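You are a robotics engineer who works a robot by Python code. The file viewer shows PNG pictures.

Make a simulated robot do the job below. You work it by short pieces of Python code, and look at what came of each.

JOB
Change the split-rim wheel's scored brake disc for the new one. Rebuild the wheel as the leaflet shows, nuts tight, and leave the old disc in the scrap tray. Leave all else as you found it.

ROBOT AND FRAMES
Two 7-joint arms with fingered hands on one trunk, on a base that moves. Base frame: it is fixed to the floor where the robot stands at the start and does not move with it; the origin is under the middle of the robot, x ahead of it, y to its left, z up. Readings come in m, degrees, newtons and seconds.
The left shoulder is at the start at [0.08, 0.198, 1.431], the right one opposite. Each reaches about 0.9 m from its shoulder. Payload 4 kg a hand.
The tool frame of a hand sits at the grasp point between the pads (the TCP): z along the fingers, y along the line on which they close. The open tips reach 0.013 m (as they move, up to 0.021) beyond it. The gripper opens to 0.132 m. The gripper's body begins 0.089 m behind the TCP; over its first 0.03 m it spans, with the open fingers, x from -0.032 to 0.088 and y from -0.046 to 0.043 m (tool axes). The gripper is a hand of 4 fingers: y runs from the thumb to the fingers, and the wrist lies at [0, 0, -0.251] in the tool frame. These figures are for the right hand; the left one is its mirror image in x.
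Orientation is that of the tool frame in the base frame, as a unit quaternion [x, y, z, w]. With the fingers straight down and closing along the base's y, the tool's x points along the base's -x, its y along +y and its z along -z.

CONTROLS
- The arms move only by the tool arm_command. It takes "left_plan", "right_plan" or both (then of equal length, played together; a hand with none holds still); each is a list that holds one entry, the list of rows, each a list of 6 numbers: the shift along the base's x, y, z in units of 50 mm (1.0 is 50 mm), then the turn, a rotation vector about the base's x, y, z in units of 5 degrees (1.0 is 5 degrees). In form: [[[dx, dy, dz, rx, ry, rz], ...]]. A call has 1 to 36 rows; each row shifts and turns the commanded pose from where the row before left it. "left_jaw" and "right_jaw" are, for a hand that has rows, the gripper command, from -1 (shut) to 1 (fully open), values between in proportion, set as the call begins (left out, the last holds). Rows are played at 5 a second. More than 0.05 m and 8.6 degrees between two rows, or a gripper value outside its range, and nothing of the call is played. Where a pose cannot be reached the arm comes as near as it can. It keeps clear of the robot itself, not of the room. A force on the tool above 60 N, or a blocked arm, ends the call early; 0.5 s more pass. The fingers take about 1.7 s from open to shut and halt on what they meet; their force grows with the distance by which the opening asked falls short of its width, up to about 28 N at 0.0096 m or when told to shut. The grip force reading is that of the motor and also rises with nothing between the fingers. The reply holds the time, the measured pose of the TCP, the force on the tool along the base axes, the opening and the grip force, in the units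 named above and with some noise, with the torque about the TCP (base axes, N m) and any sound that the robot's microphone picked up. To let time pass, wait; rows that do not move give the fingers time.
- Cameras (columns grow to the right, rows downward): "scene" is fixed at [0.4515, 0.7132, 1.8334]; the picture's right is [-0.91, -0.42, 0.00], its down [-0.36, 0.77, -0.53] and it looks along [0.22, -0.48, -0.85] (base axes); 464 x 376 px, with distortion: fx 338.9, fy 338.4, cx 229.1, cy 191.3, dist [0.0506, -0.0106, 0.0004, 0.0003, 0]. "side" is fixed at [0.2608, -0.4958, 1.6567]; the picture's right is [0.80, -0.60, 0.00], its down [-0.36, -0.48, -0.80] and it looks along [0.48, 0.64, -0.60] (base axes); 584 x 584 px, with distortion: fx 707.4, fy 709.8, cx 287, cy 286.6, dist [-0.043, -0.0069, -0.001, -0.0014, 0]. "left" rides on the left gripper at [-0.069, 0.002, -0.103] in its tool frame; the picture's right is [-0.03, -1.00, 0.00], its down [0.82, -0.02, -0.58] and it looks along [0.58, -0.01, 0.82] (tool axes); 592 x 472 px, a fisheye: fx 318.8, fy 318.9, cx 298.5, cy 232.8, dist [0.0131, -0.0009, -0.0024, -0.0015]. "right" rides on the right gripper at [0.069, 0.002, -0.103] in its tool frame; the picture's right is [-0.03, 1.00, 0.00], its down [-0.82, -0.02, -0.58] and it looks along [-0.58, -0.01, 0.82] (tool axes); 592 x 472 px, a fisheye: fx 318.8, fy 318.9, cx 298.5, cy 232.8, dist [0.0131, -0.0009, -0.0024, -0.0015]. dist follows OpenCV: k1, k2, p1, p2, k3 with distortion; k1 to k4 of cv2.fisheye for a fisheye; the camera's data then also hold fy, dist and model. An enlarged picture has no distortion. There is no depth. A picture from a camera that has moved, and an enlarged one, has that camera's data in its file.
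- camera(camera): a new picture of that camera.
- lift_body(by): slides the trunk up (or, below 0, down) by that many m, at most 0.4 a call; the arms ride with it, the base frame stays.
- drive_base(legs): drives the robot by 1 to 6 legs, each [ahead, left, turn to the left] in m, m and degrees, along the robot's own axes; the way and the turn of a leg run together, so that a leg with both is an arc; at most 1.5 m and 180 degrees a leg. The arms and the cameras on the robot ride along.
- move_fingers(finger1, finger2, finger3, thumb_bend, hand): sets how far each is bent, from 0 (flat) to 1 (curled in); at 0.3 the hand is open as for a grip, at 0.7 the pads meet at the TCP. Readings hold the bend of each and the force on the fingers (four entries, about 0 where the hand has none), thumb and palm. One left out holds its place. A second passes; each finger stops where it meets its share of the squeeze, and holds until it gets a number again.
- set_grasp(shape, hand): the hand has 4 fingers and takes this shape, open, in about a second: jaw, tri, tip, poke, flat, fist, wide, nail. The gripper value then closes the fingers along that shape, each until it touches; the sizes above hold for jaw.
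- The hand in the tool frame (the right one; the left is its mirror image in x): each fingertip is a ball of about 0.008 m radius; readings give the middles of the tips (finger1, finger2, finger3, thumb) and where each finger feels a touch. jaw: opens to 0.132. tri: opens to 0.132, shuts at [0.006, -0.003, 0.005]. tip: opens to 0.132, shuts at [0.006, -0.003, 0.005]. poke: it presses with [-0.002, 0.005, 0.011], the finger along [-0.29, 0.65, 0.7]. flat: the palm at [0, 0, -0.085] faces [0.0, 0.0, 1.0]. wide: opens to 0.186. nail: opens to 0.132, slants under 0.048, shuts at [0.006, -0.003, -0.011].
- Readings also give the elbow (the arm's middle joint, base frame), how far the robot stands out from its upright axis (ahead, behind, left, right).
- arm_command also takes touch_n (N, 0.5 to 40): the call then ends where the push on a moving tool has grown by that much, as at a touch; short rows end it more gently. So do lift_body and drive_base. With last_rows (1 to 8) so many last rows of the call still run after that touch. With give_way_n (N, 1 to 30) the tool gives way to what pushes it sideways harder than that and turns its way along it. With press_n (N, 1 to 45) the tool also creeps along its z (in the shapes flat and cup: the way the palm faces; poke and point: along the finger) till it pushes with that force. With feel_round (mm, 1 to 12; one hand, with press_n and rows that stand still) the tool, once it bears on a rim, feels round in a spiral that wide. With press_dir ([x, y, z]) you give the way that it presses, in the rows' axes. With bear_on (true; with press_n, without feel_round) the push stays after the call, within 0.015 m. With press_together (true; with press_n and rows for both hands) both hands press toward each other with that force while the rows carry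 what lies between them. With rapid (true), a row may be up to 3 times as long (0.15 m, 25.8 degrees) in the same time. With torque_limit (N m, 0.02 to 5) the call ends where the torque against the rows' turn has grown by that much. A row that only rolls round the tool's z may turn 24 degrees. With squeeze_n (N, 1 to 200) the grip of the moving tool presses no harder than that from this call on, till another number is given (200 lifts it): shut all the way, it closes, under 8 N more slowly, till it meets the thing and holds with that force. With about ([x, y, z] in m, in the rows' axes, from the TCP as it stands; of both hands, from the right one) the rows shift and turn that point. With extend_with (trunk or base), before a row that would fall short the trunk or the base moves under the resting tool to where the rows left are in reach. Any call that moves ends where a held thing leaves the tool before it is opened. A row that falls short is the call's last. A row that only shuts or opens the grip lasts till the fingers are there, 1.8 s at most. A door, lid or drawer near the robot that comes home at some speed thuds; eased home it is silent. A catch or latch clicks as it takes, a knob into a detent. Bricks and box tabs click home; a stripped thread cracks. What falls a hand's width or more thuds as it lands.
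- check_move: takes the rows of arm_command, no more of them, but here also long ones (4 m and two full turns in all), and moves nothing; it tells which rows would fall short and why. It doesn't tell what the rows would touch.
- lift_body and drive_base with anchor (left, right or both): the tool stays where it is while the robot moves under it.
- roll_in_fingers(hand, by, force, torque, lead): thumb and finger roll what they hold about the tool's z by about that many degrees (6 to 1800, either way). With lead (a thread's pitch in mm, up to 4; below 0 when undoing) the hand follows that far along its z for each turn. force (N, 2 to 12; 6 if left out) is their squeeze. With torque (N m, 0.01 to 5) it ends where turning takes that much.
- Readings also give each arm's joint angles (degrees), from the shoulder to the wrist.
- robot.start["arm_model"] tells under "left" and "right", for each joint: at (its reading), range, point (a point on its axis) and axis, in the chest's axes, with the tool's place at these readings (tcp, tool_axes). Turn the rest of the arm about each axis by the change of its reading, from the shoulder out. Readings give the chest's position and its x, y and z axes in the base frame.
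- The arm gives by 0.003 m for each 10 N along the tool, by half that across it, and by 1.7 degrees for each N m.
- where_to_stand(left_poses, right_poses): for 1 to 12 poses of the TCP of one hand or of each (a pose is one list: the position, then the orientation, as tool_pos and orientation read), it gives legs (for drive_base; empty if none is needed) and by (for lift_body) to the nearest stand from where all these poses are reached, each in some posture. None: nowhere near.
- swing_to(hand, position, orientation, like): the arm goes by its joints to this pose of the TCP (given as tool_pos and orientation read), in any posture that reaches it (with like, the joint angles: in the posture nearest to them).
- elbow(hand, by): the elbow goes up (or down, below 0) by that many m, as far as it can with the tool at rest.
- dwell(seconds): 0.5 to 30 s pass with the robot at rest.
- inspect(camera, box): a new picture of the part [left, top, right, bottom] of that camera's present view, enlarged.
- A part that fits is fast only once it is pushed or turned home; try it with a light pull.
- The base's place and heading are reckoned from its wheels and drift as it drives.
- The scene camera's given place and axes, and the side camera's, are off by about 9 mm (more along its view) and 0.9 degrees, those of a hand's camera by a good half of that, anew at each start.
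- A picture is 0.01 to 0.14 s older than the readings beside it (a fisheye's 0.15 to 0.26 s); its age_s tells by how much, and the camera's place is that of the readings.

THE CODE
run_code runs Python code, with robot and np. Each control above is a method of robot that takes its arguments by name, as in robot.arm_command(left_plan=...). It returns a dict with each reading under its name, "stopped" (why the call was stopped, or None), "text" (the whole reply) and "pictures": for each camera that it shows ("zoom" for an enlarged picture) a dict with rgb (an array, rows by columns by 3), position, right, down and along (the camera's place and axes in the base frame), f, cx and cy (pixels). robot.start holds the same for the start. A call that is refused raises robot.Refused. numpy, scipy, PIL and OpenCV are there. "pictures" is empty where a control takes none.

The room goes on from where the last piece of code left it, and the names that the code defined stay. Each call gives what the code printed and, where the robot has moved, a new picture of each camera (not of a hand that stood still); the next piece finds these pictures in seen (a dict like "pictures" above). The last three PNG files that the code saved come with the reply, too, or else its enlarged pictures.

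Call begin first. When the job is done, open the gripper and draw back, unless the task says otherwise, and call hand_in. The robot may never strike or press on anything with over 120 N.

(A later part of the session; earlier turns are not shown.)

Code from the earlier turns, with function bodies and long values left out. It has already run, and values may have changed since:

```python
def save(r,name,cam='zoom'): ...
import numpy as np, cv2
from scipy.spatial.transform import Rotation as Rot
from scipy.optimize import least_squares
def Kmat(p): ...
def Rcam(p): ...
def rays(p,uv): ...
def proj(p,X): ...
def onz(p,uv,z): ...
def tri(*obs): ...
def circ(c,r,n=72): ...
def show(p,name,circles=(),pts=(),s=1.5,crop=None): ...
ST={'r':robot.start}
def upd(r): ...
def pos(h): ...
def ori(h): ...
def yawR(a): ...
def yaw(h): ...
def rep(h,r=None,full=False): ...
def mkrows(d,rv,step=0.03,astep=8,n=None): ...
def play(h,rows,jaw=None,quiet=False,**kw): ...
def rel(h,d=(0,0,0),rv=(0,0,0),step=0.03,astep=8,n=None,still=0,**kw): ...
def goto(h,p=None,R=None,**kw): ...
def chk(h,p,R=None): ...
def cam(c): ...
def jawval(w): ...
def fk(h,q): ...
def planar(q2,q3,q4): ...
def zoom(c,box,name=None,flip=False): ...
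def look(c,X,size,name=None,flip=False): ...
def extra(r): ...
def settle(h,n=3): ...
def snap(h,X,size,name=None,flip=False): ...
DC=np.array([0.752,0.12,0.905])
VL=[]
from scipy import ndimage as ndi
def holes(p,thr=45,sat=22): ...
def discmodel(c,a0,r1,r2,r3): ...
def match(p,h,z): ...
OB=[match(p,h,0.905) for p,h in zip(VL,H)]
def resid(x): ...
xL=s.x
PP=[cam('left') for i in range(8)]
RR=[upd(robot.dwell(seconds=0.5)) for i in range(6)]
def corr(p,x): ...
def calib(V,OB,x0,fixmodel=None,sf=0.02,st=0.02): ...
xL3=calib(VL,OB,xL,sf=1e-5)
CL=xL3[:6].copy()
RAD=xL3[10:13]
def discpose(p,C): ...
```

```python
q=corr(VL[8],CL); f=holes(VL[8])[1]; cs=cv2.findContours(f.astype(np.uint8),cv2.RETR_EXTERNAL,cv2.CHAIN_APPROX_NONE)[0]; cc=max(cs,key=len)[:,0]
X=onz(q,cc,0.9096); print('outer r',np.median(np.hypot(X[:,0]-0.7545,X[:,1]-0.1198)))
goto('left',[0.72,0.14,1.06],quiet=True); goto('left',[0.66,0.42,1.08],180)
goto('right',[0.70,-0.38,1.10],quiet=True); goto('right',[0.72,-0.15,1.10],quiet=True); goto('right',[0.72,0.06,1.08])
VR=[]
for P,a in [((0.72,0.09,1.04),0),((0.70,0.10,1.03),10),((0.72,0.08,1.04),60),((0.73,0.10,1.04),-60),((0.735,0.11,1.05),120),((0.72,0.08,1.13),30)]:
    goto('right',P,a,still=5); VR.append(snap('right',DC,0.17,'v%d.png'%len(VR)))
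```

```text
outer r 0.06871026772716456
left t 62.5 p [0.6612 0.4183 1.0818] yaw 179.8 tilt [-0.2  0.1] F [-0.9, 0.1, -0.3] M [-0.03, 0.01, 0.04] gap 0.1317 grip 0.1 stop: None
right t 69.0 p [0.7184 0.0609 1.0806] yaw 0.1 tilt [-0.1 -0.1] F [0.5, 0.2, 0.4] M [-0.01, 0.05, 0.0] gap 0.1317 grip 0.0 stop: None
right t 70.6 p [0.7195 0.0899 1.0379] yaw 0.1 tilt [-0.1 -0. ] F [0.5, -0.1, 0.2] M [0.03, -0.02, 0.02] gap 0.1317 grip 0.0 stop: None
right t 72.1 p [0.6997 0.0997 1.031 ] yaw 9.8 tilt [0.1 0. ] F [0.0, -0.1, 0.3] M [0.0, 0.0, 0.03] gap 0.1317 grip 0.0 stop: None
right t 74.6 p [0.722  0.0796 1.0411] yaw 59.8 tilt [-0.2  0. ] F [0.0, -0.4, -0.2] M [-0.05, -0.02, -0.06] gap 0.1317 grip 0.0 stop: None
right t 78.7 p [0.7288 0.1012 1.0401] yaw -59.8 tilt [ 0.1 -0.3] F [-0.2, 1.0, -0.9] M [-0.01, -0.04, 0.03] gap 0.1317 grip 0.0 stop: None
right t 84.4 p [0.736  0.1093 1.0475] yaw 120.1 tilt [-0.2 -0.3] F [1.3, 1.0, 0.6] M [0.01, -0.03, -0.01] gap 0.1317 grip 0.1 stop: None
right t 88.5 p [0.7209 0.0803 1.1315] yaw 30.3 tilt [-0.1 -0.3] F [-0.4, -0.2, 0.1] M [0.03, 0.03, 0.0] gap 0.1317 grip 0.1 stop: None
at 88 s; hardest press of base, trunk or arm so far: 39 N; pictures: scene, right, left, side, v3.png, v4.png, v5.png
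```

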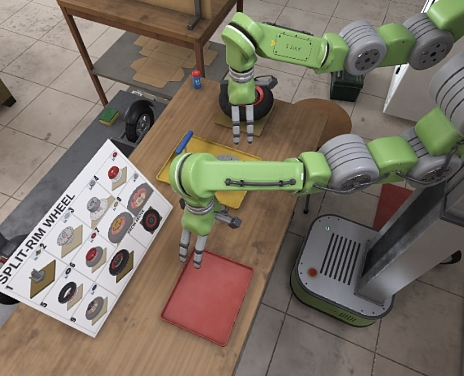

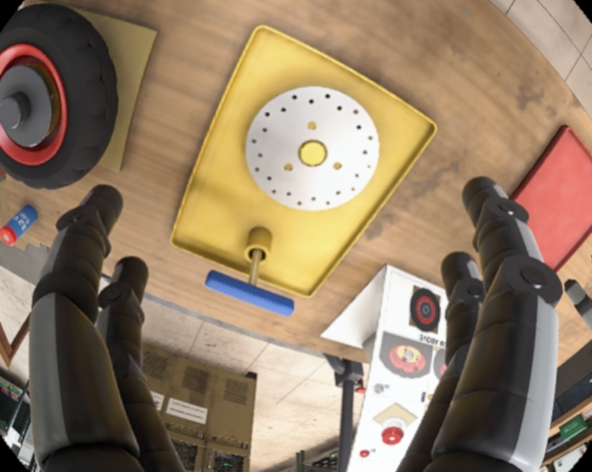

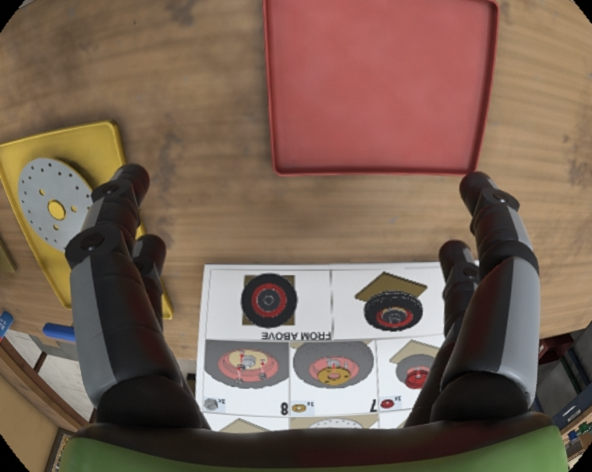

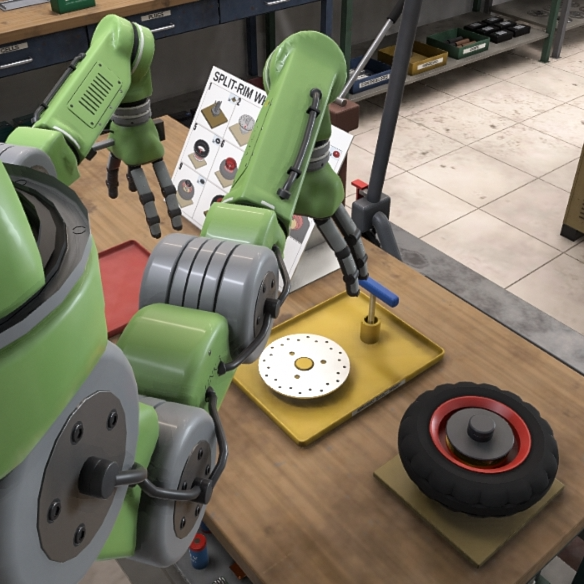

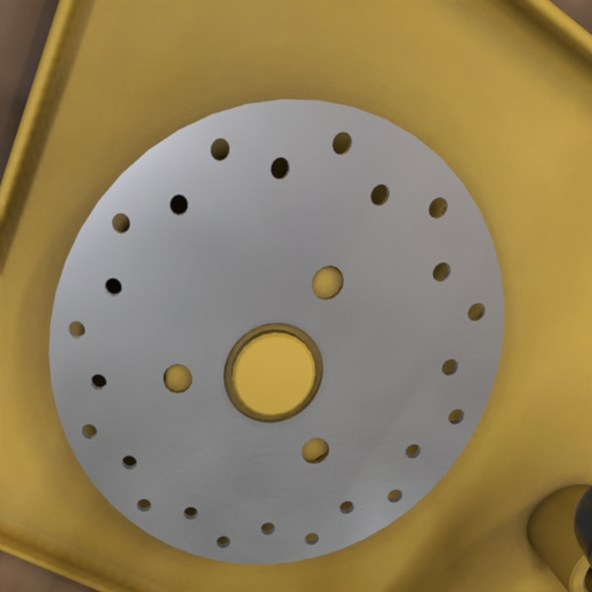

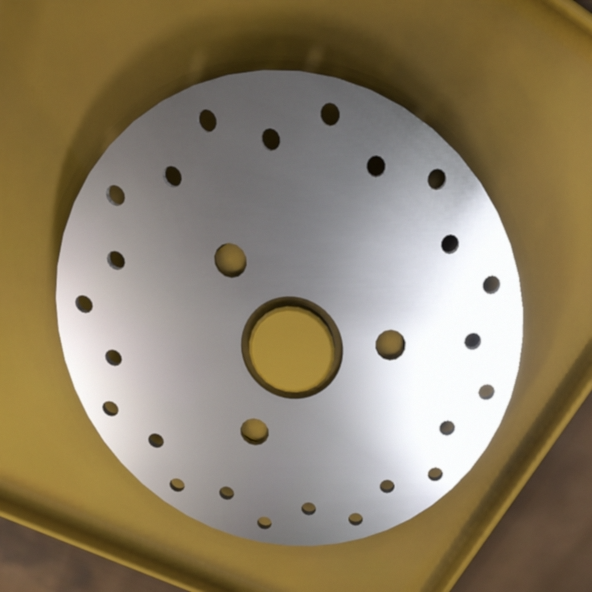

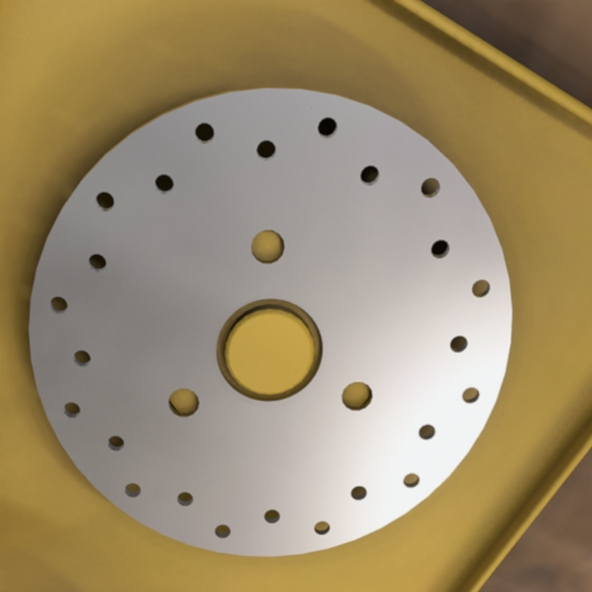

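```python
RAD=np.array([0.030,0.055,0.062])
xL3=calib(VL,OB,xL,fixmodel=RAD,sf=1e-5); CL=xL3[:6].copy()
HR=[holes(p,sat=35)[0] for p in VR]; print([len(h) for h in HR])
OBR=[match(p,h,0.905) for p,h in zip(VR,HR)]
xR3=calib(VR,OBR,np.r_[np.zeros(6),xL3[6:13]],fixmodel=RAD,sf=1e-5); CR=xR3[:6].copy()
CAL={'left':CL,'right':CR}
pz=look('left',[0.87,0.42,0.95],0.25,'a.png',True)
psd=look('side',DC,0.16); psc=None
WC=np.array([0.80,-0.175,0.98])
goto('right',[0.76,-0.17,1.12],0,still=4,quiet=True); goto('right',[0.76,-0.175,1.07],0,still=4)
```

```text
[-0.0026 -0.308   0.4711] [-2.5293 -3.427  -2.2674] [ 0.7541  0.1198  0.9057 90.9046  4.7113  0.3526 -2.6646] f -5.768647359988456e-07 tilt [0.3976 0.1091] 1.1782790379321644
[[-0.0585 -0.0336 -0.0682  0.1452  1.6647 -1.9138]
 [ 0.0547  0.0239 -0.0367 -0.3     0.1926  0.9089]
 [-0.0308 -0.0634  0.0066 -1.0994  0.5079  1.6079]
 [ 0.0827 -0.0826  0.0352  0.9692 -1.423  -0.1739]
 [-0.0775  0.1729 -0.1337  0.2345  0.0819 -1.5143]
 [-0.0306  0.0003 -0.1299 -0.3876  0.5182 -0.9731]
 [ 0.0816 -0.0126  0.1704 -0.2359 -0.1181  1.8533]
 [-0.1089 -0.0296  0.0492  0.6315 -0.5429 -0.3153]
 [ 0.0871  0.0123  0.1259  0.0055 -0.9303  0.4879]]
[28, 28, 28, 28, 25, 28]
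[-0.232   0.1315 -0.1355] [ 2.7762 -2.6217 -1.567 ] [ 0.7547  0.118   0.9202 91.246  25.2587 19.6742 26.4854] f -3.9086214725467247e-07 tilt [0.3783 0.155 ] 1.210962996576558
[[ 0.0147  0.0076 -0.0056 -0.6607  0.2047 -1.0959]
 [-0.0916  0.0049  0.0093  0.7662  0.3836 -0.7189]
 [-0.0991  0.1404  0.074  -0.8085  0.5522  0.235 ]
 [ 0.0428 -0.0887  0.031  -0.4902 -0.0966  0.17  ]
 [ 0.0908 -0.0009  0.0005  0.4959 -0.2412 -0.9062]
 [ 0.0332 -0.0582 -0.1146  0.7373 -0.8404  2.2934]]
right t 92.6 p [ 0.7592 -0.174   1.0714] yaw -0.2 tilt [0.  0.1] F [-1.4, 0.9, -0.5] M [-0.03, -0.04, -0.01] gap 0.1317 grip 0.0 stop: None
at 93 s; hardest press of base, trunk or arm so far: 39 N; pictures: scene, right, side, a.png
```

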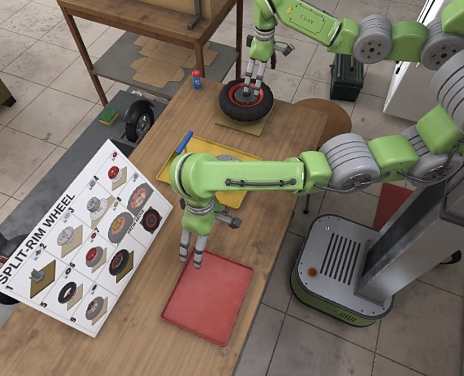

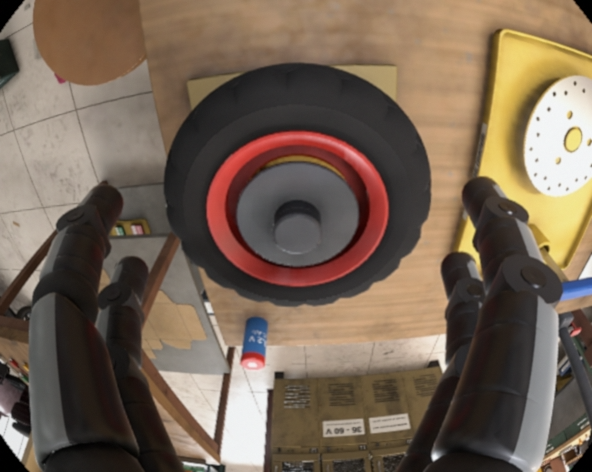

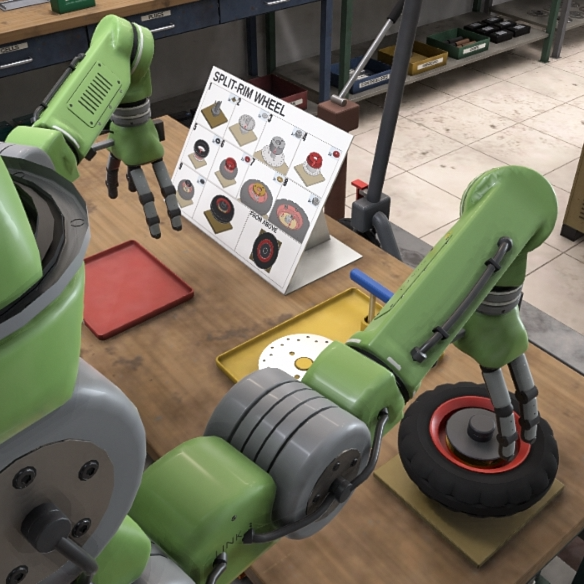

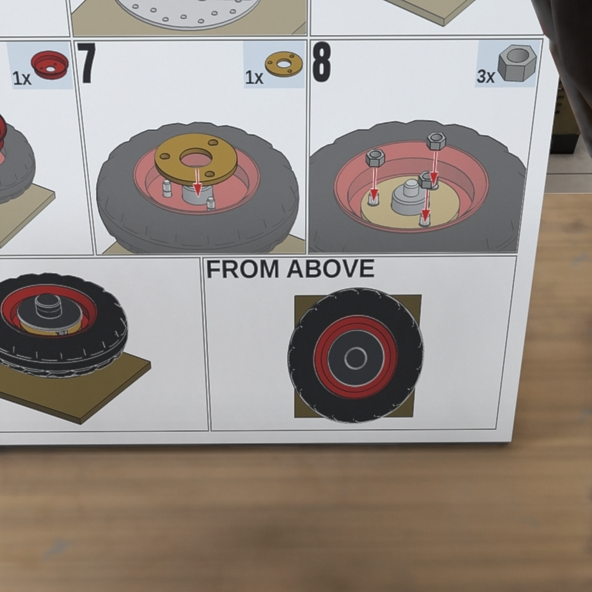

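```python
W=[snap('right',WC,0.24,'w0.png')]
for P,a in [((0.80,-0.175,1.07),0),((0.80,-0.20,1.07),90),((0.80,-0.16,1.07),-90)]:
    goto('right',P,a,still=5); W.append(snap('right',WC,0.24,'w%d.png'%len(W)))
goto('right',[0.70,-0.175,1.07],0,quiet=True); goto('right',[0.61,-0.175,1.03],0,jaw=-1,quiet=True); goto('right',[0.61,-0.175,0.93],0)
r=rel('right',(0,0,-0.06),step=0.004,touch_n=3); rep('right',full=True)
r=upd(robot.dwell(seconds=0.5)); rep('right')
```

```text
right t 94.1 p [ 0.8012 -0.1753  1.0706] yaw 0.1 tilt [-0.1 -0.5] F [0.4, 0.5, -0.3] M [-0.01, 0.02, -0.02] gap 0.1317 grip 0.1 stop: None
right t 97.6 p [ 0.8002 -0.2008  1.0699] yaw 90.2 tilt [-0.2  0.2] F [0.2, 0.1, -0.3] M [0.02, 0.0, 0.0] gap 0.1317 grip 0.2 stop: None
  > right hand out of reach, approached as far as the arm can: row 19 (row 19: joint 4, 7 at its end (1 is at the shoulder); short by 0.001 m and 6.0 degrees)
right t 101.9 p [ 0.8002 -0.1678  1.0699] yaw -127.1 tilt [-0.2 -0.5] F [1.1, -0.7, -0.7] M [-0.01, 0.05, -0.03] gap 0.1317 grip 0.0 stop: None
  > right hand out of reach, approached as far as the arm can: row 1 (row 1: joint 4, 7 at its end (1 is at the shoulder); short by 0.014 m and 8.0 degrees)
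right t 103.7 p [ 0.7973 -0.1644  1.0676] yaw -126.6 tilt [ 0.3 -0.3] F [0.1, 0.1, -0.4] M [-0.01, -0.01, -0.06] gap 0.1045 grip 0.1 stop: None
  > stopped in row 15 (right hand): the force on the tool changed by as much as was asked; the commanded pose now lies on the row's line, as far along as the tool got
right t 107.2 p [ 0.7987 -0.1657  1.0162] yaw -126.6 tilt [ 0.2 -0.3] F [0.1, -0.4, 1.6] M [-0.04, -0.02, -0.02] gap 0.0003 grip 2.0 stop: stopped in row 15 (right hand): the force on the tool changed by as much as was asked; the commanded pose now lies on the row's line, as far along as the tool got
right t 107.2 p [ 0.7987 -0.1657  1.0162] yaw -126.6 tilt [ 0.2 -0.3] F [0.1, -0.4, 1.6] M [-0.04, -0.02, -0.02] gap 0.0003 grip 2.0 stop: stopped in row 15 (right hand): the force on the tool changed by as much as was asked; the commanded pose now lies on the row's line, as far along as the tool got
  ff [0.0, 2.2, 0.0, 0.0, 0.0, 0.1] bend [0.7, 0.7, 0.7, 0.7] tips [[0.0183, 0.0054, 0.0065], [-0.0171, 0.008, 0.0064], [-0.0183, -0.0072, 0.0065], [0.019, -0.0078, 0.0058]] q [-10.6, 20.2, 65.4, 9.5, 140.7, 116.6, -171.7]
right t 107.8 p [ 0.799  -0.1664  1.0153] yaw -126.6 tilt [ 0.  -0.3] F [0.1, -0.1, -0.3] M [-0.02, -0.01, 0.02] gap 0.0003 grip 28.0 stop: None
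at 108 s; hardest press of base, trunk or arm so far: 39 N; pictures: scene, right, side, w1.png, w2.png, w3.png
```

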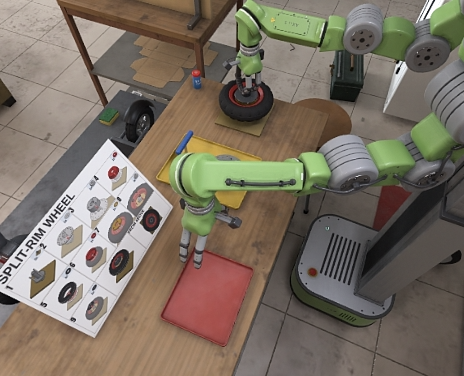

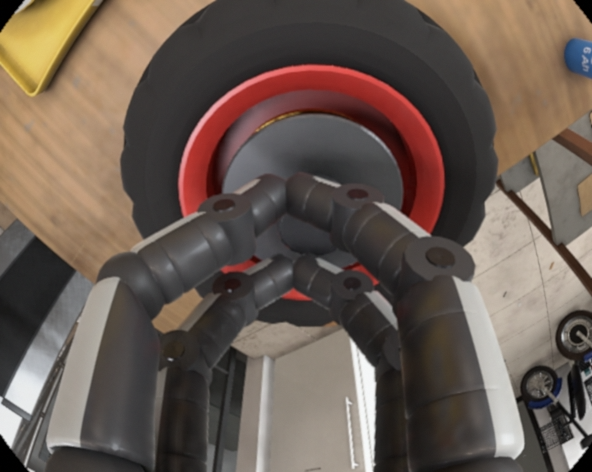

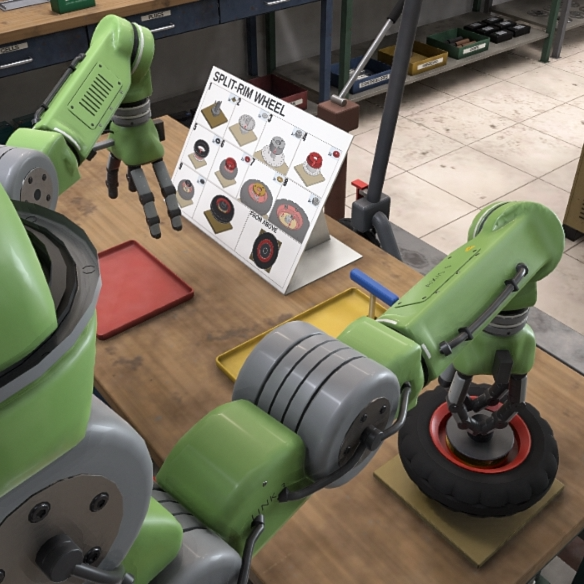

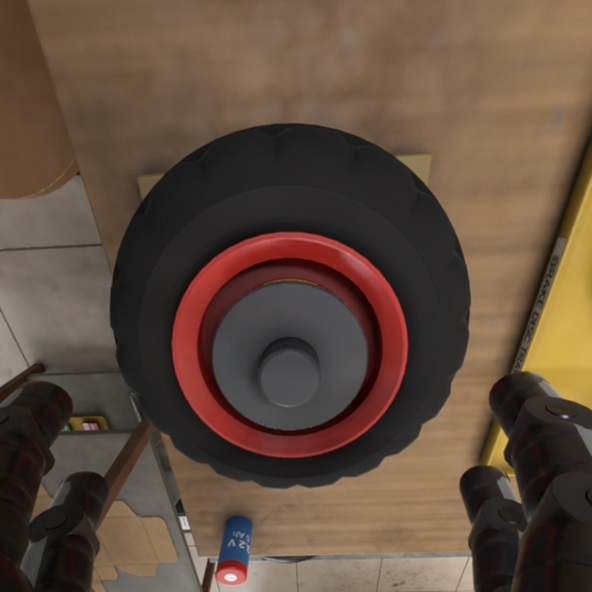

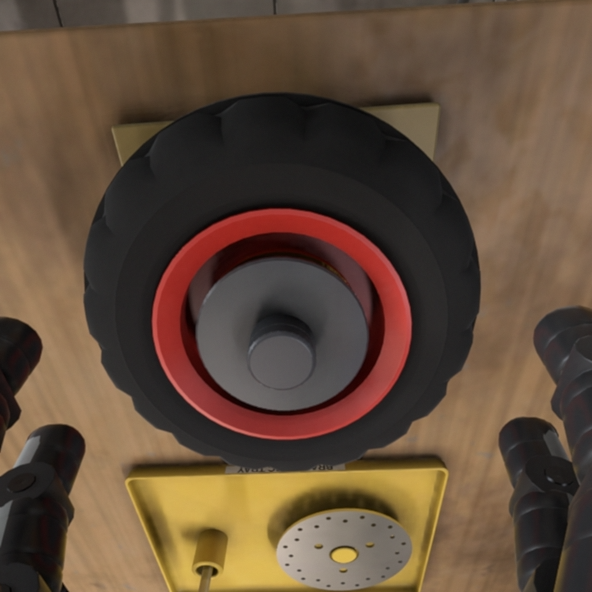

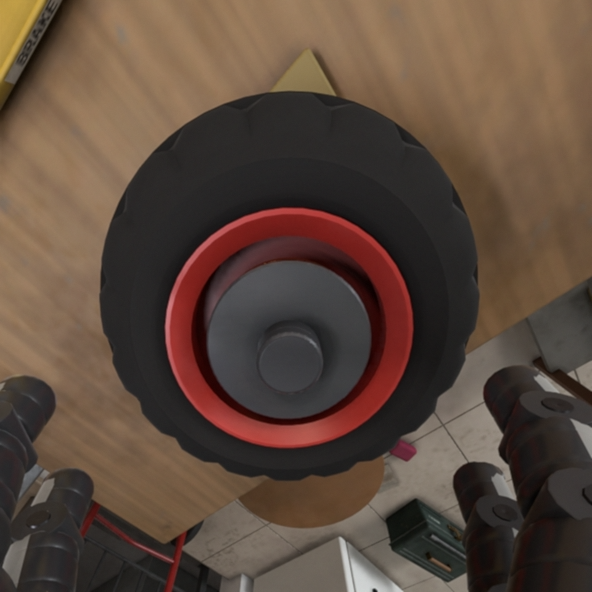

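```python
class Halt(Exception): pass
def play(h,rows,jaw=None,quiet=False,ok=False,**kw):
    for i in range(0,len(rows),36):
        a={h+'_plan':[rows[i:i+36]],**kw}
        if jaw is not None: a[h+'_jaw']=float(jaw)
        r=upd(robot.arm_command(**a))
        extra(r)
        bad=('out of reach' in r['text']) or ('leant' in r['text']) or (r['stopped'] and not (ok or 'touch_n' in kw or 'torque_limit' in kw or 'feel_round' in kw))
        if bad: rep(h,r,True); raise Halt(str(r['stopped']))
        if r['stopped']: break
    if not quiet: rep(h,r)
    return r
def rep(h,r=None,full=False):
    r=r or ST['r']; z=ori(h).apply([0,0,1])
    print(h[0],'p',pos(h),'yaw %.1f'%yaw(h),'tilt',np.round(np.degrees(z[:2]),1),'F',r[h+'_wrist_force'],'M',r[h+'_moment'],'gap',r[h+'_finger_gap'],'grip',r[h+'_grip_force'],'STOP' if r.get('stopped') else '')
    if full: print('  ff',r[h+'_finger forces'],'bend',r[h+'_bend'],'tips',r[h+'_fingertips'],'q',r[h+'_joint angles'])
def goto(h,p=None,R=None,**kw):
    d=np.zeros(3) if p is None else np.asarray(p,float)-pos(h)
    if R is not None and not isinstance(R,Rot):
        dy=(R-yaw(h)+180)%360-180; q7=ST['r'][h+'_joint angles'][6]; sg=1 if h=='left' else -1
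        if abs(q7+sg*dy)>168: dy-=360*np.sign(dy)
        if abs(q7+sg*dy)>168: raise Halt('yaw out of range')
        if abs(dy)>150:
            k=int(abs(dy)//150)+1; y0=yaw(h); p0=pos(h)
            for i in range(1,k): goto(h,p0+d*i/k,yawR(y0+dy*i/k),**{**kw,'quiet':True,'still':0})
            d=p0+d-pos(h)
        R=yawR(R)
    rv=np.zeros(3) if R is None else (R*ori(h).inv()).as_rotvec(degrees=True)
    return rel(h,d,rv,**kw)
rel('right',(0,0,0.05))
rel('right',(0,0,0),(0,0,-120),astep=20,quiet=True); goto('right',None,0,quiet=True); rep('right',full=True)
goto('right',[0.61,-0.175,1.06],0,quiet=True); goto('right',[0.61,-0.175,0.925],0)
r=rel('right',(0,0,-0.06),step=0.002,touch_n=3); rep('right',full=True)
```

```text
r p [ 0.7988 -0.1627  1.065 ] yaw -126.6 tilt [ 0.9 -0.6] F [0.5, -0.5, 0.0] M [0.01, 0.01, 0.02] gap 0.0003 grip 27.8 
r p [ 0.7983 -0.1654  1.0652] yaw -0.0 tilt [ 0.  -0.2] F [0.2, 0.1, 0.4] M [0.0, 0.0, 0.02] gap 0.0003 grip 27.6 
  ff [0.0, 0.0, 0.0, 0.1, 0.0, 0.0] bend [0.72, 0.71, 0.72, 0.71] tips [[0.0176, 0.0042, 0.0051], [-0.0185, 0.0042, 0.0045], [-0.0182, -0.0033, 0.0046], [0.0185, -0.005, 0.0042]] q [-10.6, 27.7, 35.5, 51.6, 115.3, 153.2, 35.9]
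r p [ 0.6114 -0.176   0.9265] yaw -0.2 tilt [-0.1  0.2] F [0.3, 0.0, -0.1] M [0.0, 0.03, 0.0] gap 0.0003 grip 28.0 
  > stopped in row 19 (right hand): the force on the tool changed by as much as was asked; the commanded pose now lies on the row's line, as far along as the tool got
r p [ 0.6109 -0.1758  0.8941] yaw -0.2 tilt [0.  0.2] F [-0.2, 0.5, 0.4] M [-0.02, 0.0, 0.0] gap 0.0003 grip 28.0 STOP
r p [ 0.6109 -0.1758  0.8941] yaw -0.2 tilt [0.  0.2] F [-0.2, 0.5, 0.4] M [-0.02, 0.0, 0.0] gap 0.0003 grip 28.0 STOP
  ff [0.1, 0.1, 0.1, 0.1, 0.0, 0.1] bend [0.72, 0.71, 0.72, 0.71] tips [[0.0176, 0.0042, 0.0051], [-0.0185, 0.0042, 0.0045], [-0.0182, -0.0033, 0.0046], [0.0185, -0.005, 0.0042]] q [-14.1, -22.2, 48.9, 70.9, 139.2, 120.4, 63.3]
at 123 s; hardest press of base, trunk or arm so far: 39 N; pictures: scene, right, side
```

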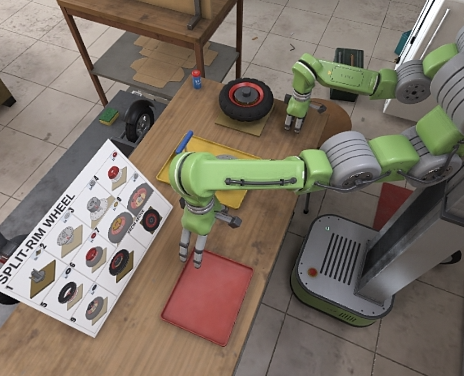

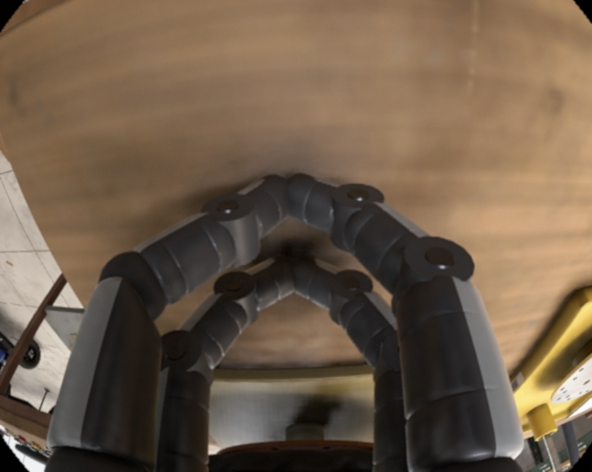

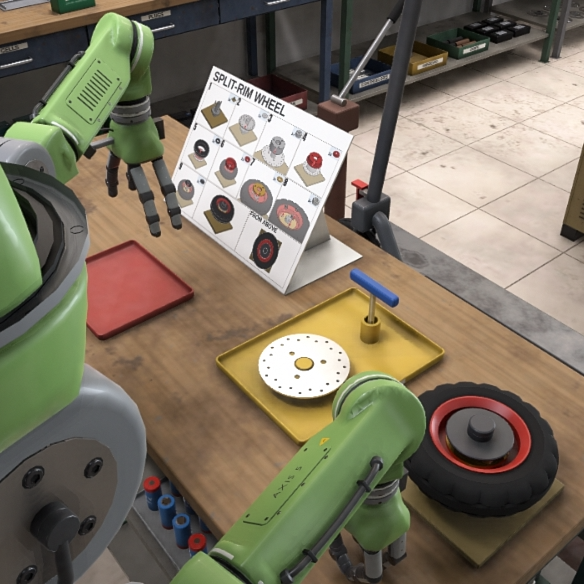

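```python
play('right',[[0]*6]*6,press_n=3)
rel('right',(0,0,0.06),quiet=True); goto('right',[0.62,-0.40,1.0],0,jaw=1)
goto('left',[0.64,0.31,1.0],180,jaw=-1,quiet=True); goto('left',[0.64,0.31,0.915],180,still=3)
r=rel('left',(0,0,-0.04),step=0.002,touch_n=3); play('left',[[0]*6]*6,press_n=3); rep('left',full=True)
rel('left',(0,0,0.07),quiet=True); goto('left',[0.754,0.12,0.97],180,quiet=True); goto('left',[0.754,0.12,0.945],180)
r=rel('left',(0,0,-0.04),step=0.002,touch_n=3); play('left',[[0]*6]*6,press_n=3); rep('left',full=True)
rel('left',(0,0,0.06))
```

```text
r p [ 0.6107 -0.1757  0.894 ] yaw -0.1 tilt [0.1 0.3] F [1.2, 0.2, 2.9] M [0.02, -0.02, 0.03] gap 0.0003 grip 28.3 
r p [ 0.6213 -0.4008  1.    ] yaw -0.1 tilt [-0.1 -0.1] F [-0.2, -0.3, -0.3] M [0.0, -0.01, 0.02] gap 0.1309 grip 0.2 
l p [0.638  0.31   0.9163] yaw -179.7 tilt [0.1 0.1] F [-0.5, 0.4, 0.9] M [-0.02, -0.02, -0.01] gap 0.022 grip 0.0 
  > stopped in row 14 (left hand): the force on the tool changed by as much as was asked; the commanded pose now lies on the row's line, as far along as the tool got
l p [0.6401 0.3113 0.8934] yaw -179.7 tilt [0.1 0. ] F [0.2, -0.6, 0.7] M [-0.02, 0.0, 0.02] gap 0.0 grip 27.5 STOP
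l p [0.6403 0.3116 0.8933] yaw -179.7 tilt [0.2 0.1] F [-0.4, 1.1, 3.4] M [0.05, -0.04, -0.01] gap 0.0 grip 28.2 
l p [0.6403 0.3116 0.8933] yaw -179.7 tilt [0.2 0.1] F [-0.4, 1.1, 3.4] M [0.05, -0.04, -0.01] gap 0.0 grip 28.2 
  ff [0.1, 0.0, 0.1, 0.1, 0.0, 0.0] bend [0.72, 0.71, 0.71, 0.71] tips [[-0.0183, 0.0037, 0.0042], [0.0179, 0.0048, 0.0049], [0.0178, -0.0053, 0.0051], [-0.0188, -0.0054, 0.0038]] q [25.9, -15.1, 64.8, 39.1, 145.8, 107.3, 30.0]
l p [0.7535 0.1197 0.9449] yaw -179.7 tilt [0.1 0.1] F [-0.2, 0.2, -0.4] M [0.0, 0.03, -0.03] gap 0.0 grip 27.9 
  > stopped in row 13 (left hand): the force on the tool changed by as much as was asked; the commanded pose now lies on the row's line, as far along as the tool got
l p [0.7535 0.1206 0.9248] yaw -179.7 tilt [0.2 0.1] F [1.1, -1.0, -0.2] M [0.0, 0.01, -0.01] gap 0.0 grip 28.4 STOP
l p [0.7539 0.1198 0.9225] yaw -179.7 tilt [0.2 0.1] F [-0.4, -0.6, 4.4] M [0.01, 0.01, 0.01] gap 0.0 grip 27.7 
l p [0.7539 0.1198 0.9225] yaw -179.7 tilt [0.2 0.1] F [-0.4, -0.6, 4.4] M [0.01, 0.01, 0.01] gap 0.0 grip 27.7 
  ff [0.0, 0.0, 0.0, 0.1, 0.0, 0.0] bend [0.72, 0.71, 0.71, 0.71] tips [[-0.0183, 0.0037, 0.0042], [0.0179, 0.0048, 0.0049], [0.0184, -0.0041, 0.0049], [-0.0188, -0.0054, 0.0038]] q [-1.3, 5.8, 51.1, 34.4, 144.0, 110.7, 55.7]
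l p [0.7524 0.1202 0.9802] yaw -179.7 tilt [0.1 0.1] F [0.6, 0.6, 1.4] M [0.01, 0.01, -0.04] gap 0.0 grip 28.2
at 148 s; hardest press of base, trunk or arm so far: 39 N; pictures: scene, right, left, side
```

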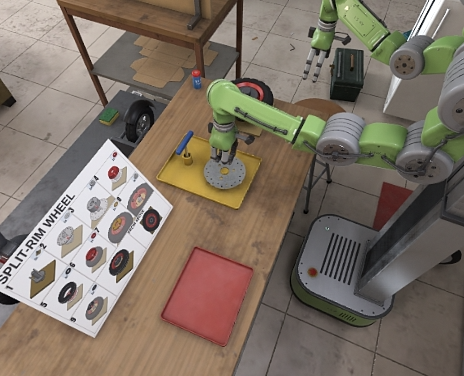

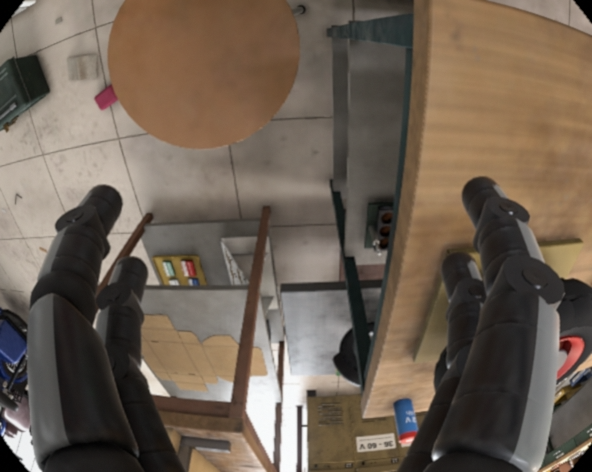

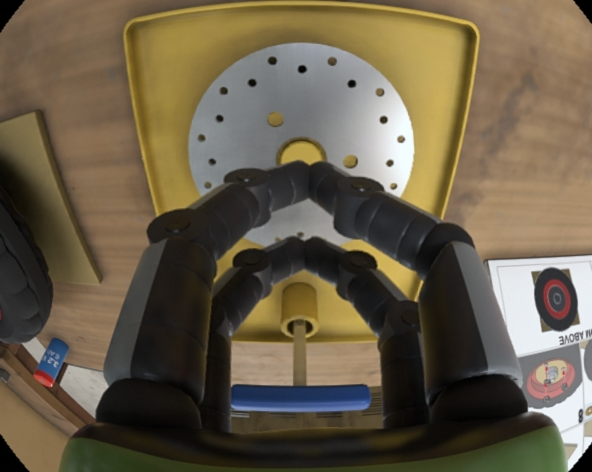

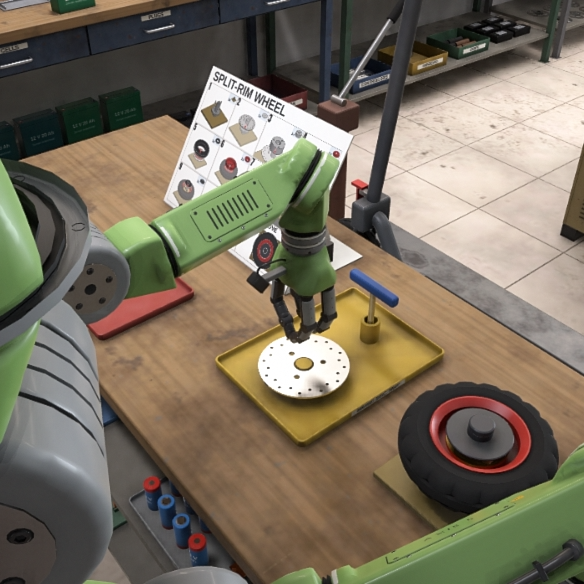

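```python
ZT=0.8807
up=np.array([0,0.577,-0.816])
CAL={'left':CL+np.r_[0,0,0,0.004*up],'right':CR+np.r_[0,0,0,-0.0102*up]}
def C(p): return corr(p,CAL[p['cam']]) if p.get('cam') in CAL and not p.get('done') else p
def snap(h,X,size,name=None,flip=False):
    p=look(h,X,size,name,flip); p['tcp']=pos(h) if h in('left','right') else None
    if h in CAL: p=C(p); p['done']=True
    return p
def edgepts(p,c,r,w=0.003,n=90,arc=None,chan=None,sign=0):
    im=cv2.GaussianBlur(np.asarray(p['rgb']).astype(np.float32),(0,0),0.9)
    if chan is not None: im=(im@np.array(chan,np.float32))[...,None]
    a=np.linspace(0,2*np.pi,n,endpoint=False) if arc is None else np.radians(np.linspace(arc[0],arc[1],n))
    t=np.linspace(-w,w,41); out=[]
    for ai in a:
        P=np.stack([c[0]+(r+t)*np.cos(ai),c[1]+(r+t)*np.sin(ai),np.full(len(t),c[2])],1); uv=proj(p,P)
        if uv.min()<2 or uv[:,0].max()>im.shape[1]-3 or uv[:,1].max()>im.shape[0]-3: continue
        v=np.stack([ndi.map_coordinates(im[...,k],[uv[:,1],uv[:,0]],order=1) for k in range(im.shape[2])],1)
        g=np.gradient(v,axis=0); g=np.linalg.norm(g,axis=1) if sign==0 else sign*g[:,0]
        k=g[1:-1].argmax()+1; pl=np.linalg.norm(uv[1]-uv[0])
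        if g[k]/pl<1.5 or k in(1,len(t)-2): continue
        den=g[k-1]-2*g[k]+g[k+1]; kk=k+(0.5*(g[k-1]-g[k+1])/den if den<0 else 0)
        out.append([np.interp(kk,np.arange(len(t)),uv[:,0]),np.interp(kk,np.arange(len(t)),uv[:,1])])
    return np.array(out).reshape(-1,2)
def fitc(V,c,r,ws=(0.005,0.003,0.0015),fixz=False,fixr=False,**kw):
    x=np.r_[c,r].astype(float); x0=x.copy()
    for w in ws:
        E=[edgepts(p,x[:3],x[3],w,**kw) for p in V]
        def f(x):
            o=[np.linalg.norm(np.atleast_2d(onz(p,e,x[2]))[:,:2]-x[:2],axis=1)-x[3] for p,e in zip(V,E) if len(e)]
            return np.r_[np.concatenate(o),(x[2]-x0[2])*(100 if fixz else 0),(x[3]-x0[3])*(100 if fixr else 0)]*1000
        s=least_squares(f,x,loss='cauchy',f_scale=w*200,x_scale=0.001); x=s.x
    return x,round(float(np.median(abs(s.fun))),2),[len(e) for e in E]
W=[C(p) for p in W]
for p in W: p['done']=True
rel('left',(0,0,0.09),jaw=1,quiet=True)
print(chk('left',[0.80,-0.17,1.07],180))
WL=[]
for P,a in [((0.76,-0.17,1.07),180),((0.80,-0.17,1.07),180),((0.80,-0.16,1.07),90)]:
    goto('left',P,a,still=5); WL.append(snap('left',WC,0.24,'w%d.png'%len(WL)))
rep('left',full=True)
```

```text
every row is in reach
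left fingertips at the last pose, as now bent (base frame): [[0.782, -0.242, 1.063], [0.818, -0.242, 1.064], [0.819, -0.096, 1.064], [0.783, -0.095, 1.063]]
l p [ 0.7614 -0.1691  1.0686] yaw -180.0 tilt [0.1 0.2] F [-0.6, 0.9, -0.7] M [0.0, -0.01, 0.02] gap 0.1313 grip 0.0 
l p [ 0.7998 -0.1703  1.0708] yaw -180.0 tilt [-0.3  0. ] F [-0.2, 0.1, 0.3] M [-0.02, -0.01, -0.04] gap 0.1313 grip 0.1 
l p [ 0.7995 -0.1595  1.0696] yaw 90.0 tilt [-0.5  0. ] F [0.2, 1.5, 0.6] M [-0.02, 0.0, 0.0] gap 0.1313 grip 0.0 
l p [ 0.7995 -0.1595  1.0696] yaw 90.0 tilt [-0.5  0. ] F [0.2, 1.5, 0.6] M [-0.02, 0.0, 0.0] gap 0.1313 grip 0.0 
  ff [0.0, 0.0, 0.0, 0.0, 0.0, 0.0] bend [0.3, 0.3, 0.3, 0.3] tips [[-0.0185, 0.0741, 0.006], [0.0184, 0.0742, 0.0052], [0.0185, -0.0748, 0.0045], [-0.0188, -0.0741, 0.0051]] q [-28.5, 48.0, 33.8, 15.0, 139.5, 119.6, -12.3]
at 158 s; hardest press of base, trunk or arm so far: 39 N; pictures: scene, left, side, w0.png, w1.png, w2.png
```

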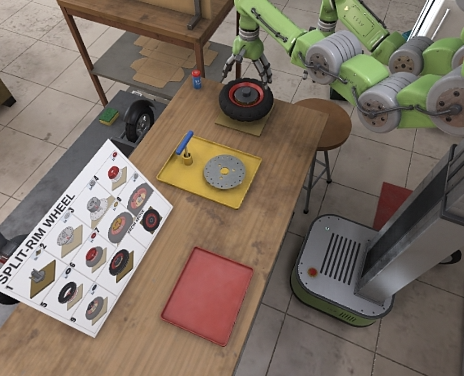

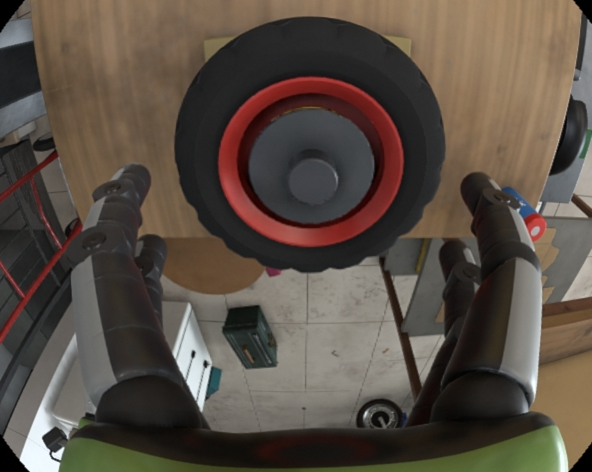

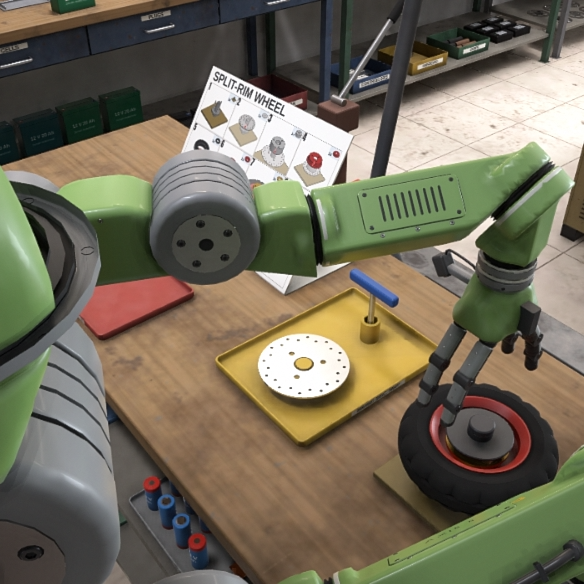

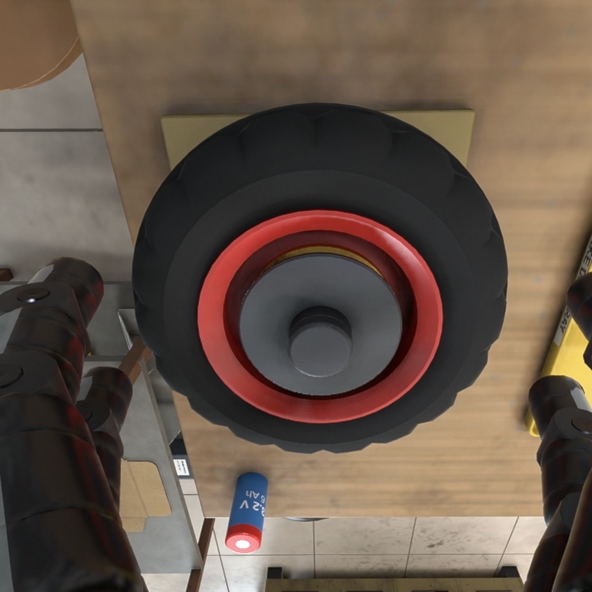

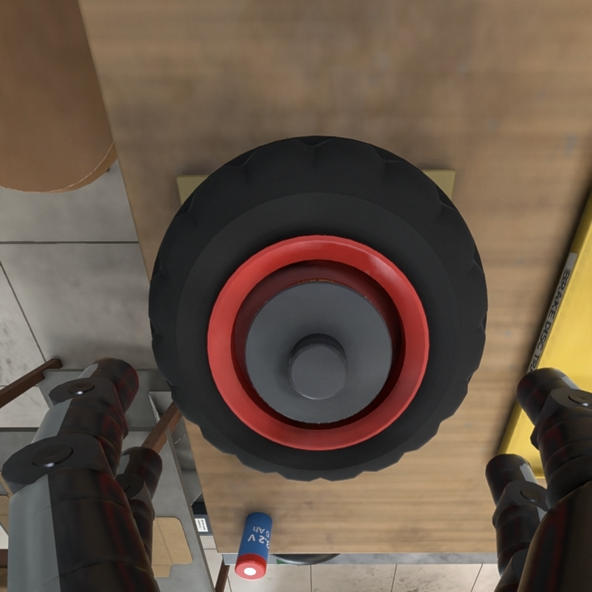

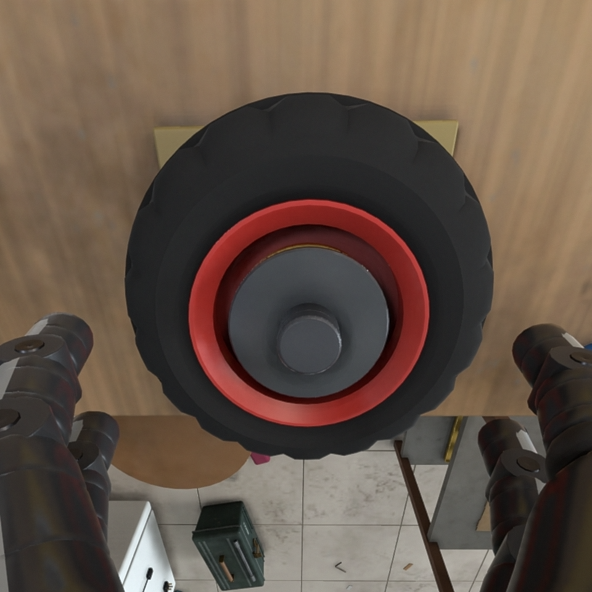

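```python
print('knob',tri((WL[0],(321,349)),(WL[1],(317,371)),(WL[2],(310,344))))
print('knob R',tri((W[1],(289,377)),(W[2],(281,361)),(W[3],(290,362))))
for nm,V in (('L',WL),('R',W)):
    k=tri(*([(WL[0],(321,349)),(WL[1],(317,371)),(WL[2],(310,344))] if nm=='L' else [(W[1],(289,377)),(W[2],(281,361)),(W[3],(290,362))]))[0]
    print(nm,'rim',fitc(V,[k[0],k[1],0.988],0.062,ws=(0.008,0.004,0.002),chan=(1,-1,0),sign=-1))
    print(nm,'cap',fitc(V,[k[0],k[1],0.982],0.041,ws=(0.006,0.003,0.002)))
    print(nm,'knob',fitc(V,k,0.0145,ws=(0.002,0.001)))
print('stand corners',tri((WL[0],(163,117)),(WL[1],(178,177))),tri((WL[0],(474,111)),(WL[1],(455,171)),(WL[2],(155,128))))
```

```text
knob (array([ 0.8043, -0.1715,  0.9994]), [0.9, 1.0, 0.4])
knob R (array([ 0.805 , -0.1736,  0.9992]), [0.8, 0.7, 0.6])
L rim (array([ 0.8037, -0.1716,  0.9855,  0.062 ]), 0.3, [90, 90, 90])
L cap (array([ 0.804 , -0.1713,  0.9844,  0.0416]), 0.37, [90, 90, 85])
L knob (array([ 0.8044, -0.1712,  1.0012,  0.0151]), 0.28, [69, 73, 84])
R rim (array([ 0.8049, -0.1734,  0.9847,  0.0627]), 0.3, [90, 90, 90, 90])
R cap (array([ 0.8053, -0.1733,  0.9838,  0.0421]), 0.35, [79, 88, 90, 88])
R knob (array([ 0.8056, -0.1734,  1.0003,  0.0153]), 0.23, [58, 66, 80, 89])
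stand corners (array([ 0.7184, -0.2605,  0.8984]), [0.1, 0.1]) (array([ 0.7127, -0.0854,  0.892 ]), [0.6, 0.4, 0.5])
at 158 s; hardest press of base, trunk or arm so far: 39 N; pictures: none, as the robot has not moved
```

```python
WX={'left':np.array([0.8040,-0.1714]),'right':np.array([0.8052,-0.1733])}
goto('left',[0.76,-0.10,1.08],180,quiet=True)
MAP={}
for sh in ('jaw','tip','tri','nail','wide'):
    upd(robot.set_grasp(shape=sh,hand='left')); L=[]
    for j in (1,0.6,0.2,-0.2,-0.5,-0.7,-0.85,-1):
        r=play('left',[[0]*6]*2,jaw=j,quiet=True); L.append((j,r['left_finger_gap'],np.array(r['left_fingertips']),r['left_bend']))
        print(sh,j,r['left_finger_gap'],(np.array(r['left_fingertips'])*1000).round(0).astype(int).tolist(),r['left_bend'])
        if j==-0.7 and sh in('tip','tri','nail'): show(cam('left'),sh+'.png',s=1)
    MAP[sh]=L
upd(robot.set_grasp(shape='jaw',hand='left'));
```

```text
jaw 1 0.1313 [[-18, 74, 6], [18, 74, 5], [18, -75, 4], [-19, -74, 5]] [0.3, 0.3, 0.3, 0.3]
jaw 0.6 0.0994 [[-18, 61, 4], [18, 59, 6], [18, -60, 5], [-18, -61, 6]] [0.39, 0.39, 0.39, 0.41]
jaw 0.2 0.0785 [[-19, 48, 7], [18, 47, 4], [18, -47, 5], [-19, -48, 5]] [0.46, 0.46, 0.46, 0.47]
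jaw -0.2 0.0525 [[-17, 35, 5], [18, 34, 5], [18, -34, 6], [-18, -35, 5]] [0.54, 0.54, 0.54, 0.54]
jaw -0.5 0.032 [[-17, 25, 5], [18, 24, 4], [18, -22, 5], [-18, -24, 5]] [0.6, 0.6, 0.61, 0.61]
jaw -0.7 0.0193 [[-18, 18, 5], [18, 18, 5], [17, -17, 6], [-18, -18, 4]] [0.64, 0.64, 0.64, 0.64]
jaw -0.85 0.0092 [[-18, 12, 5], [18, 12, 5], [18, -12, 5], [-17, -12, 4]] [0.67, 0.67, 0.67, 0.67]
jaw -1 0.0001 [[-17, 6, 5], [19, 4, 6], [18, -5, 5], [-17, -4, 4]] [0.71, 0.71, 0.71, 0.7]
tip 1 0.1318 [[-18, 74, 6], [18, 74, 6], [18, -74, 5], [-18, -75, 5]] [0.3, 0.3, 0.3, 0.3]
tip 0.6 0.1031 [[-18, 59, 5], [18, 60, 7], [18, -59, 5], [-18, -60, 6]] [0.38, 0.38, 0.38, 0.39]
tip 0.2 0.0783 [[-18, 47, 5], [18, 47, 4], [18, -47, 6], [-18, -48, 5]] [0.46, 0.46, 0.46, 0.46]
tip -0.2 0.0532 [[-18, 34, 4], [19, 33, 5], [18, -34, 5], [-18, -34, 5]] [0.54, 0.54, 0.54, 0.54]
tip -0.5 0.0315 [[-18, 24, 6], [18, 24, 4], [18, -25, 5], [-18, -23, 6]] [0.6, 0.6, 0.6, 0.61]
tip -0.7 0.0185 [[-18, 17, 5], [17, 18, 5], [18, -17, 6], [-18, -18, 6]] [0.64, 0.64, 0.64, 0.65]
tip -0.85 0.0084 [[-18, 14, 5], [18, 13, 6], [18, -13, 5], [-18, -13, 5]] [0.67, 0.67, 0.67, 0.67]
tip -1 0.0 [[-18, 6, 5], [18, 3, 4], [18, -5, 4], [-18, -4, 4]] [0.71, 0.72, 0.71, 0.7]
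tri 1 0.1316 [[-19, 74, 4], [18, 73, 5], [19, -75, 6], [-18, -75, 5]] [0.3, 0.3, 0.3, 0.3]
tri 0.6 0.1039 [[-18, 60, 5], [18, 60, 5], [19, -61, 5], [-18, -60, 5]] [0.38, 0.38, 0.38, 0.39]
tri 0.2 0.0783 [[-18, 47, 5], [18, 47, 5], [19, -47, 5], [-18, -48, 5]] [0.46, 0.46, 0.46, 0.47]
tri -0.2 0.0523 [[-18, 34, 5], [18, 34, 6], [18, -34, 6], [-18, -34, 5]] [0.54, 0.54, 0.54, 0.54]
tri -0.5 0.0321 [[-18, 25, 5], [18, 24, 6], [18, -24, 5], [-18, -24, 5]] [0.6, 0.6, 0.6, 0.6]
tri -0.7 0.0197 [[-18, 17, 5], [18, 17, 6], [18, -18, 4], [-18, -16, 4]] [0.65, 0.65, 0.64, 0.64]
tri -0.85 0.009 [[-18, 13, 6], [17, 12, 5], [19, -12, 5], [-18, -13, 5]] [0.68, 0.68, 0.68, 0.67]
tri -1 0.0 [[-18, 6, 5], [18, 4, 6], [18, -6, 5], [-18, -4, 5]] [0.71, 0.72, 0.71, 0.7]
nail 1 0.1319 [[-18, 74, 7], [19, 73, 5], [18, -74, 6], [-18, -76, 6]] [0.3, 0.3, 0.3, 0.3]
nail 0.6 0.1038 [[-18, 60, 6], [18, 60, 5], [18, -59, 6], [-18, -60, 5]] [0.38, 0.39, 0.39, 0.39]
nail 0.2 0.0782 [[-18, 47, 6], [18, 47, 5], [18, -47, 5], [-18, -47, 4]] [0.46, 0.46, 0.46, 0.47]
nail -0.2 0.0518 [[-18, 31, -8], [18, 31, -8], [18, -30, -8], [-18, -33, -8]] [0.59, 0.59, 0.59, 0.41]
nail -0.5 0.0315 [[-18, 24, -11], [18, 24, -12], [18, -25, -11], [-18, -24, -10]] [0.65, 0.65, 0.65, 0.49]
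nail -0.7 0.0189 [[-18, 17, -11], [18, 18, -10], [18, -17, -11], [-17, -18, -10]] [0.7, 0.7, 0.7, 0.54]
nail -0.85 0.0093 [[-18, 13, -11], [18, 12, -11], [18, -12, -11], [-18, -13, -11]] [0.72, 0.72, 0.72, 0.57]
nail -1 0.0001 [[-18, 5, -12], [17, 5, -12], [18, -5, -11], [-18, -5, -12]] [0.76, 0.76, 0.76, 0.87]
wide 1 0.1853 [[-18, 102, -12], [18, 101, -13], [18, -102, -12], [-18, -101, -14]] [0.03, 0.02, 0.02, 0.0]
wide 0.6 0.1461 [[-18, 82, 0], [18, 82, 1], [18, -82, 0], [-18, -83, 0]] [0.22, 0.23, 0.22, 0.18]
wide 0.2 0.1089 [[-17, 63, 5], [17, 63, 5], [18, -63, 6], [-19, -64, 5]] [0.37, 0.36, 0.37, 0.37]
wide -0.2 0.0741 [[-18, 45, 5], [18, 45, 5], [18, -44, 4], [-18, -45, 5]] [0.48, 0.48, 0.48, 0.48]
wide -0.5 0.0463 [[-18, 31, 6], [18, 31, 5], [18, -31, 5], [-18, -31, 5]] [0.57, 0.56, 0.56, 0.56]
wide -0.7 0.0285 [[-18, 22, 6], [18, 22, 5], [18, -22, 5], [-17, -22, 6]] [0.62, 0.62, 0.62, 0.61]
wide -0.85 0.0124 [[-18, 15, 5], [18, 14, 5], [18, -14, 6], [-18, -16, 4]] [0.66, 0.66, 0.66, 0.66]
wide -1 0.0 [[-18, 5, 5], [18, 5, 5], [18, -4, 5], [-18, -4, 4]] [0.71, 0.71, 0.72, 0.7]
at 217 s; hardest press of base, trunk or arm so far: 39 N; pictures: scene, left, side, tip.png, tri.png, nail.png
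```

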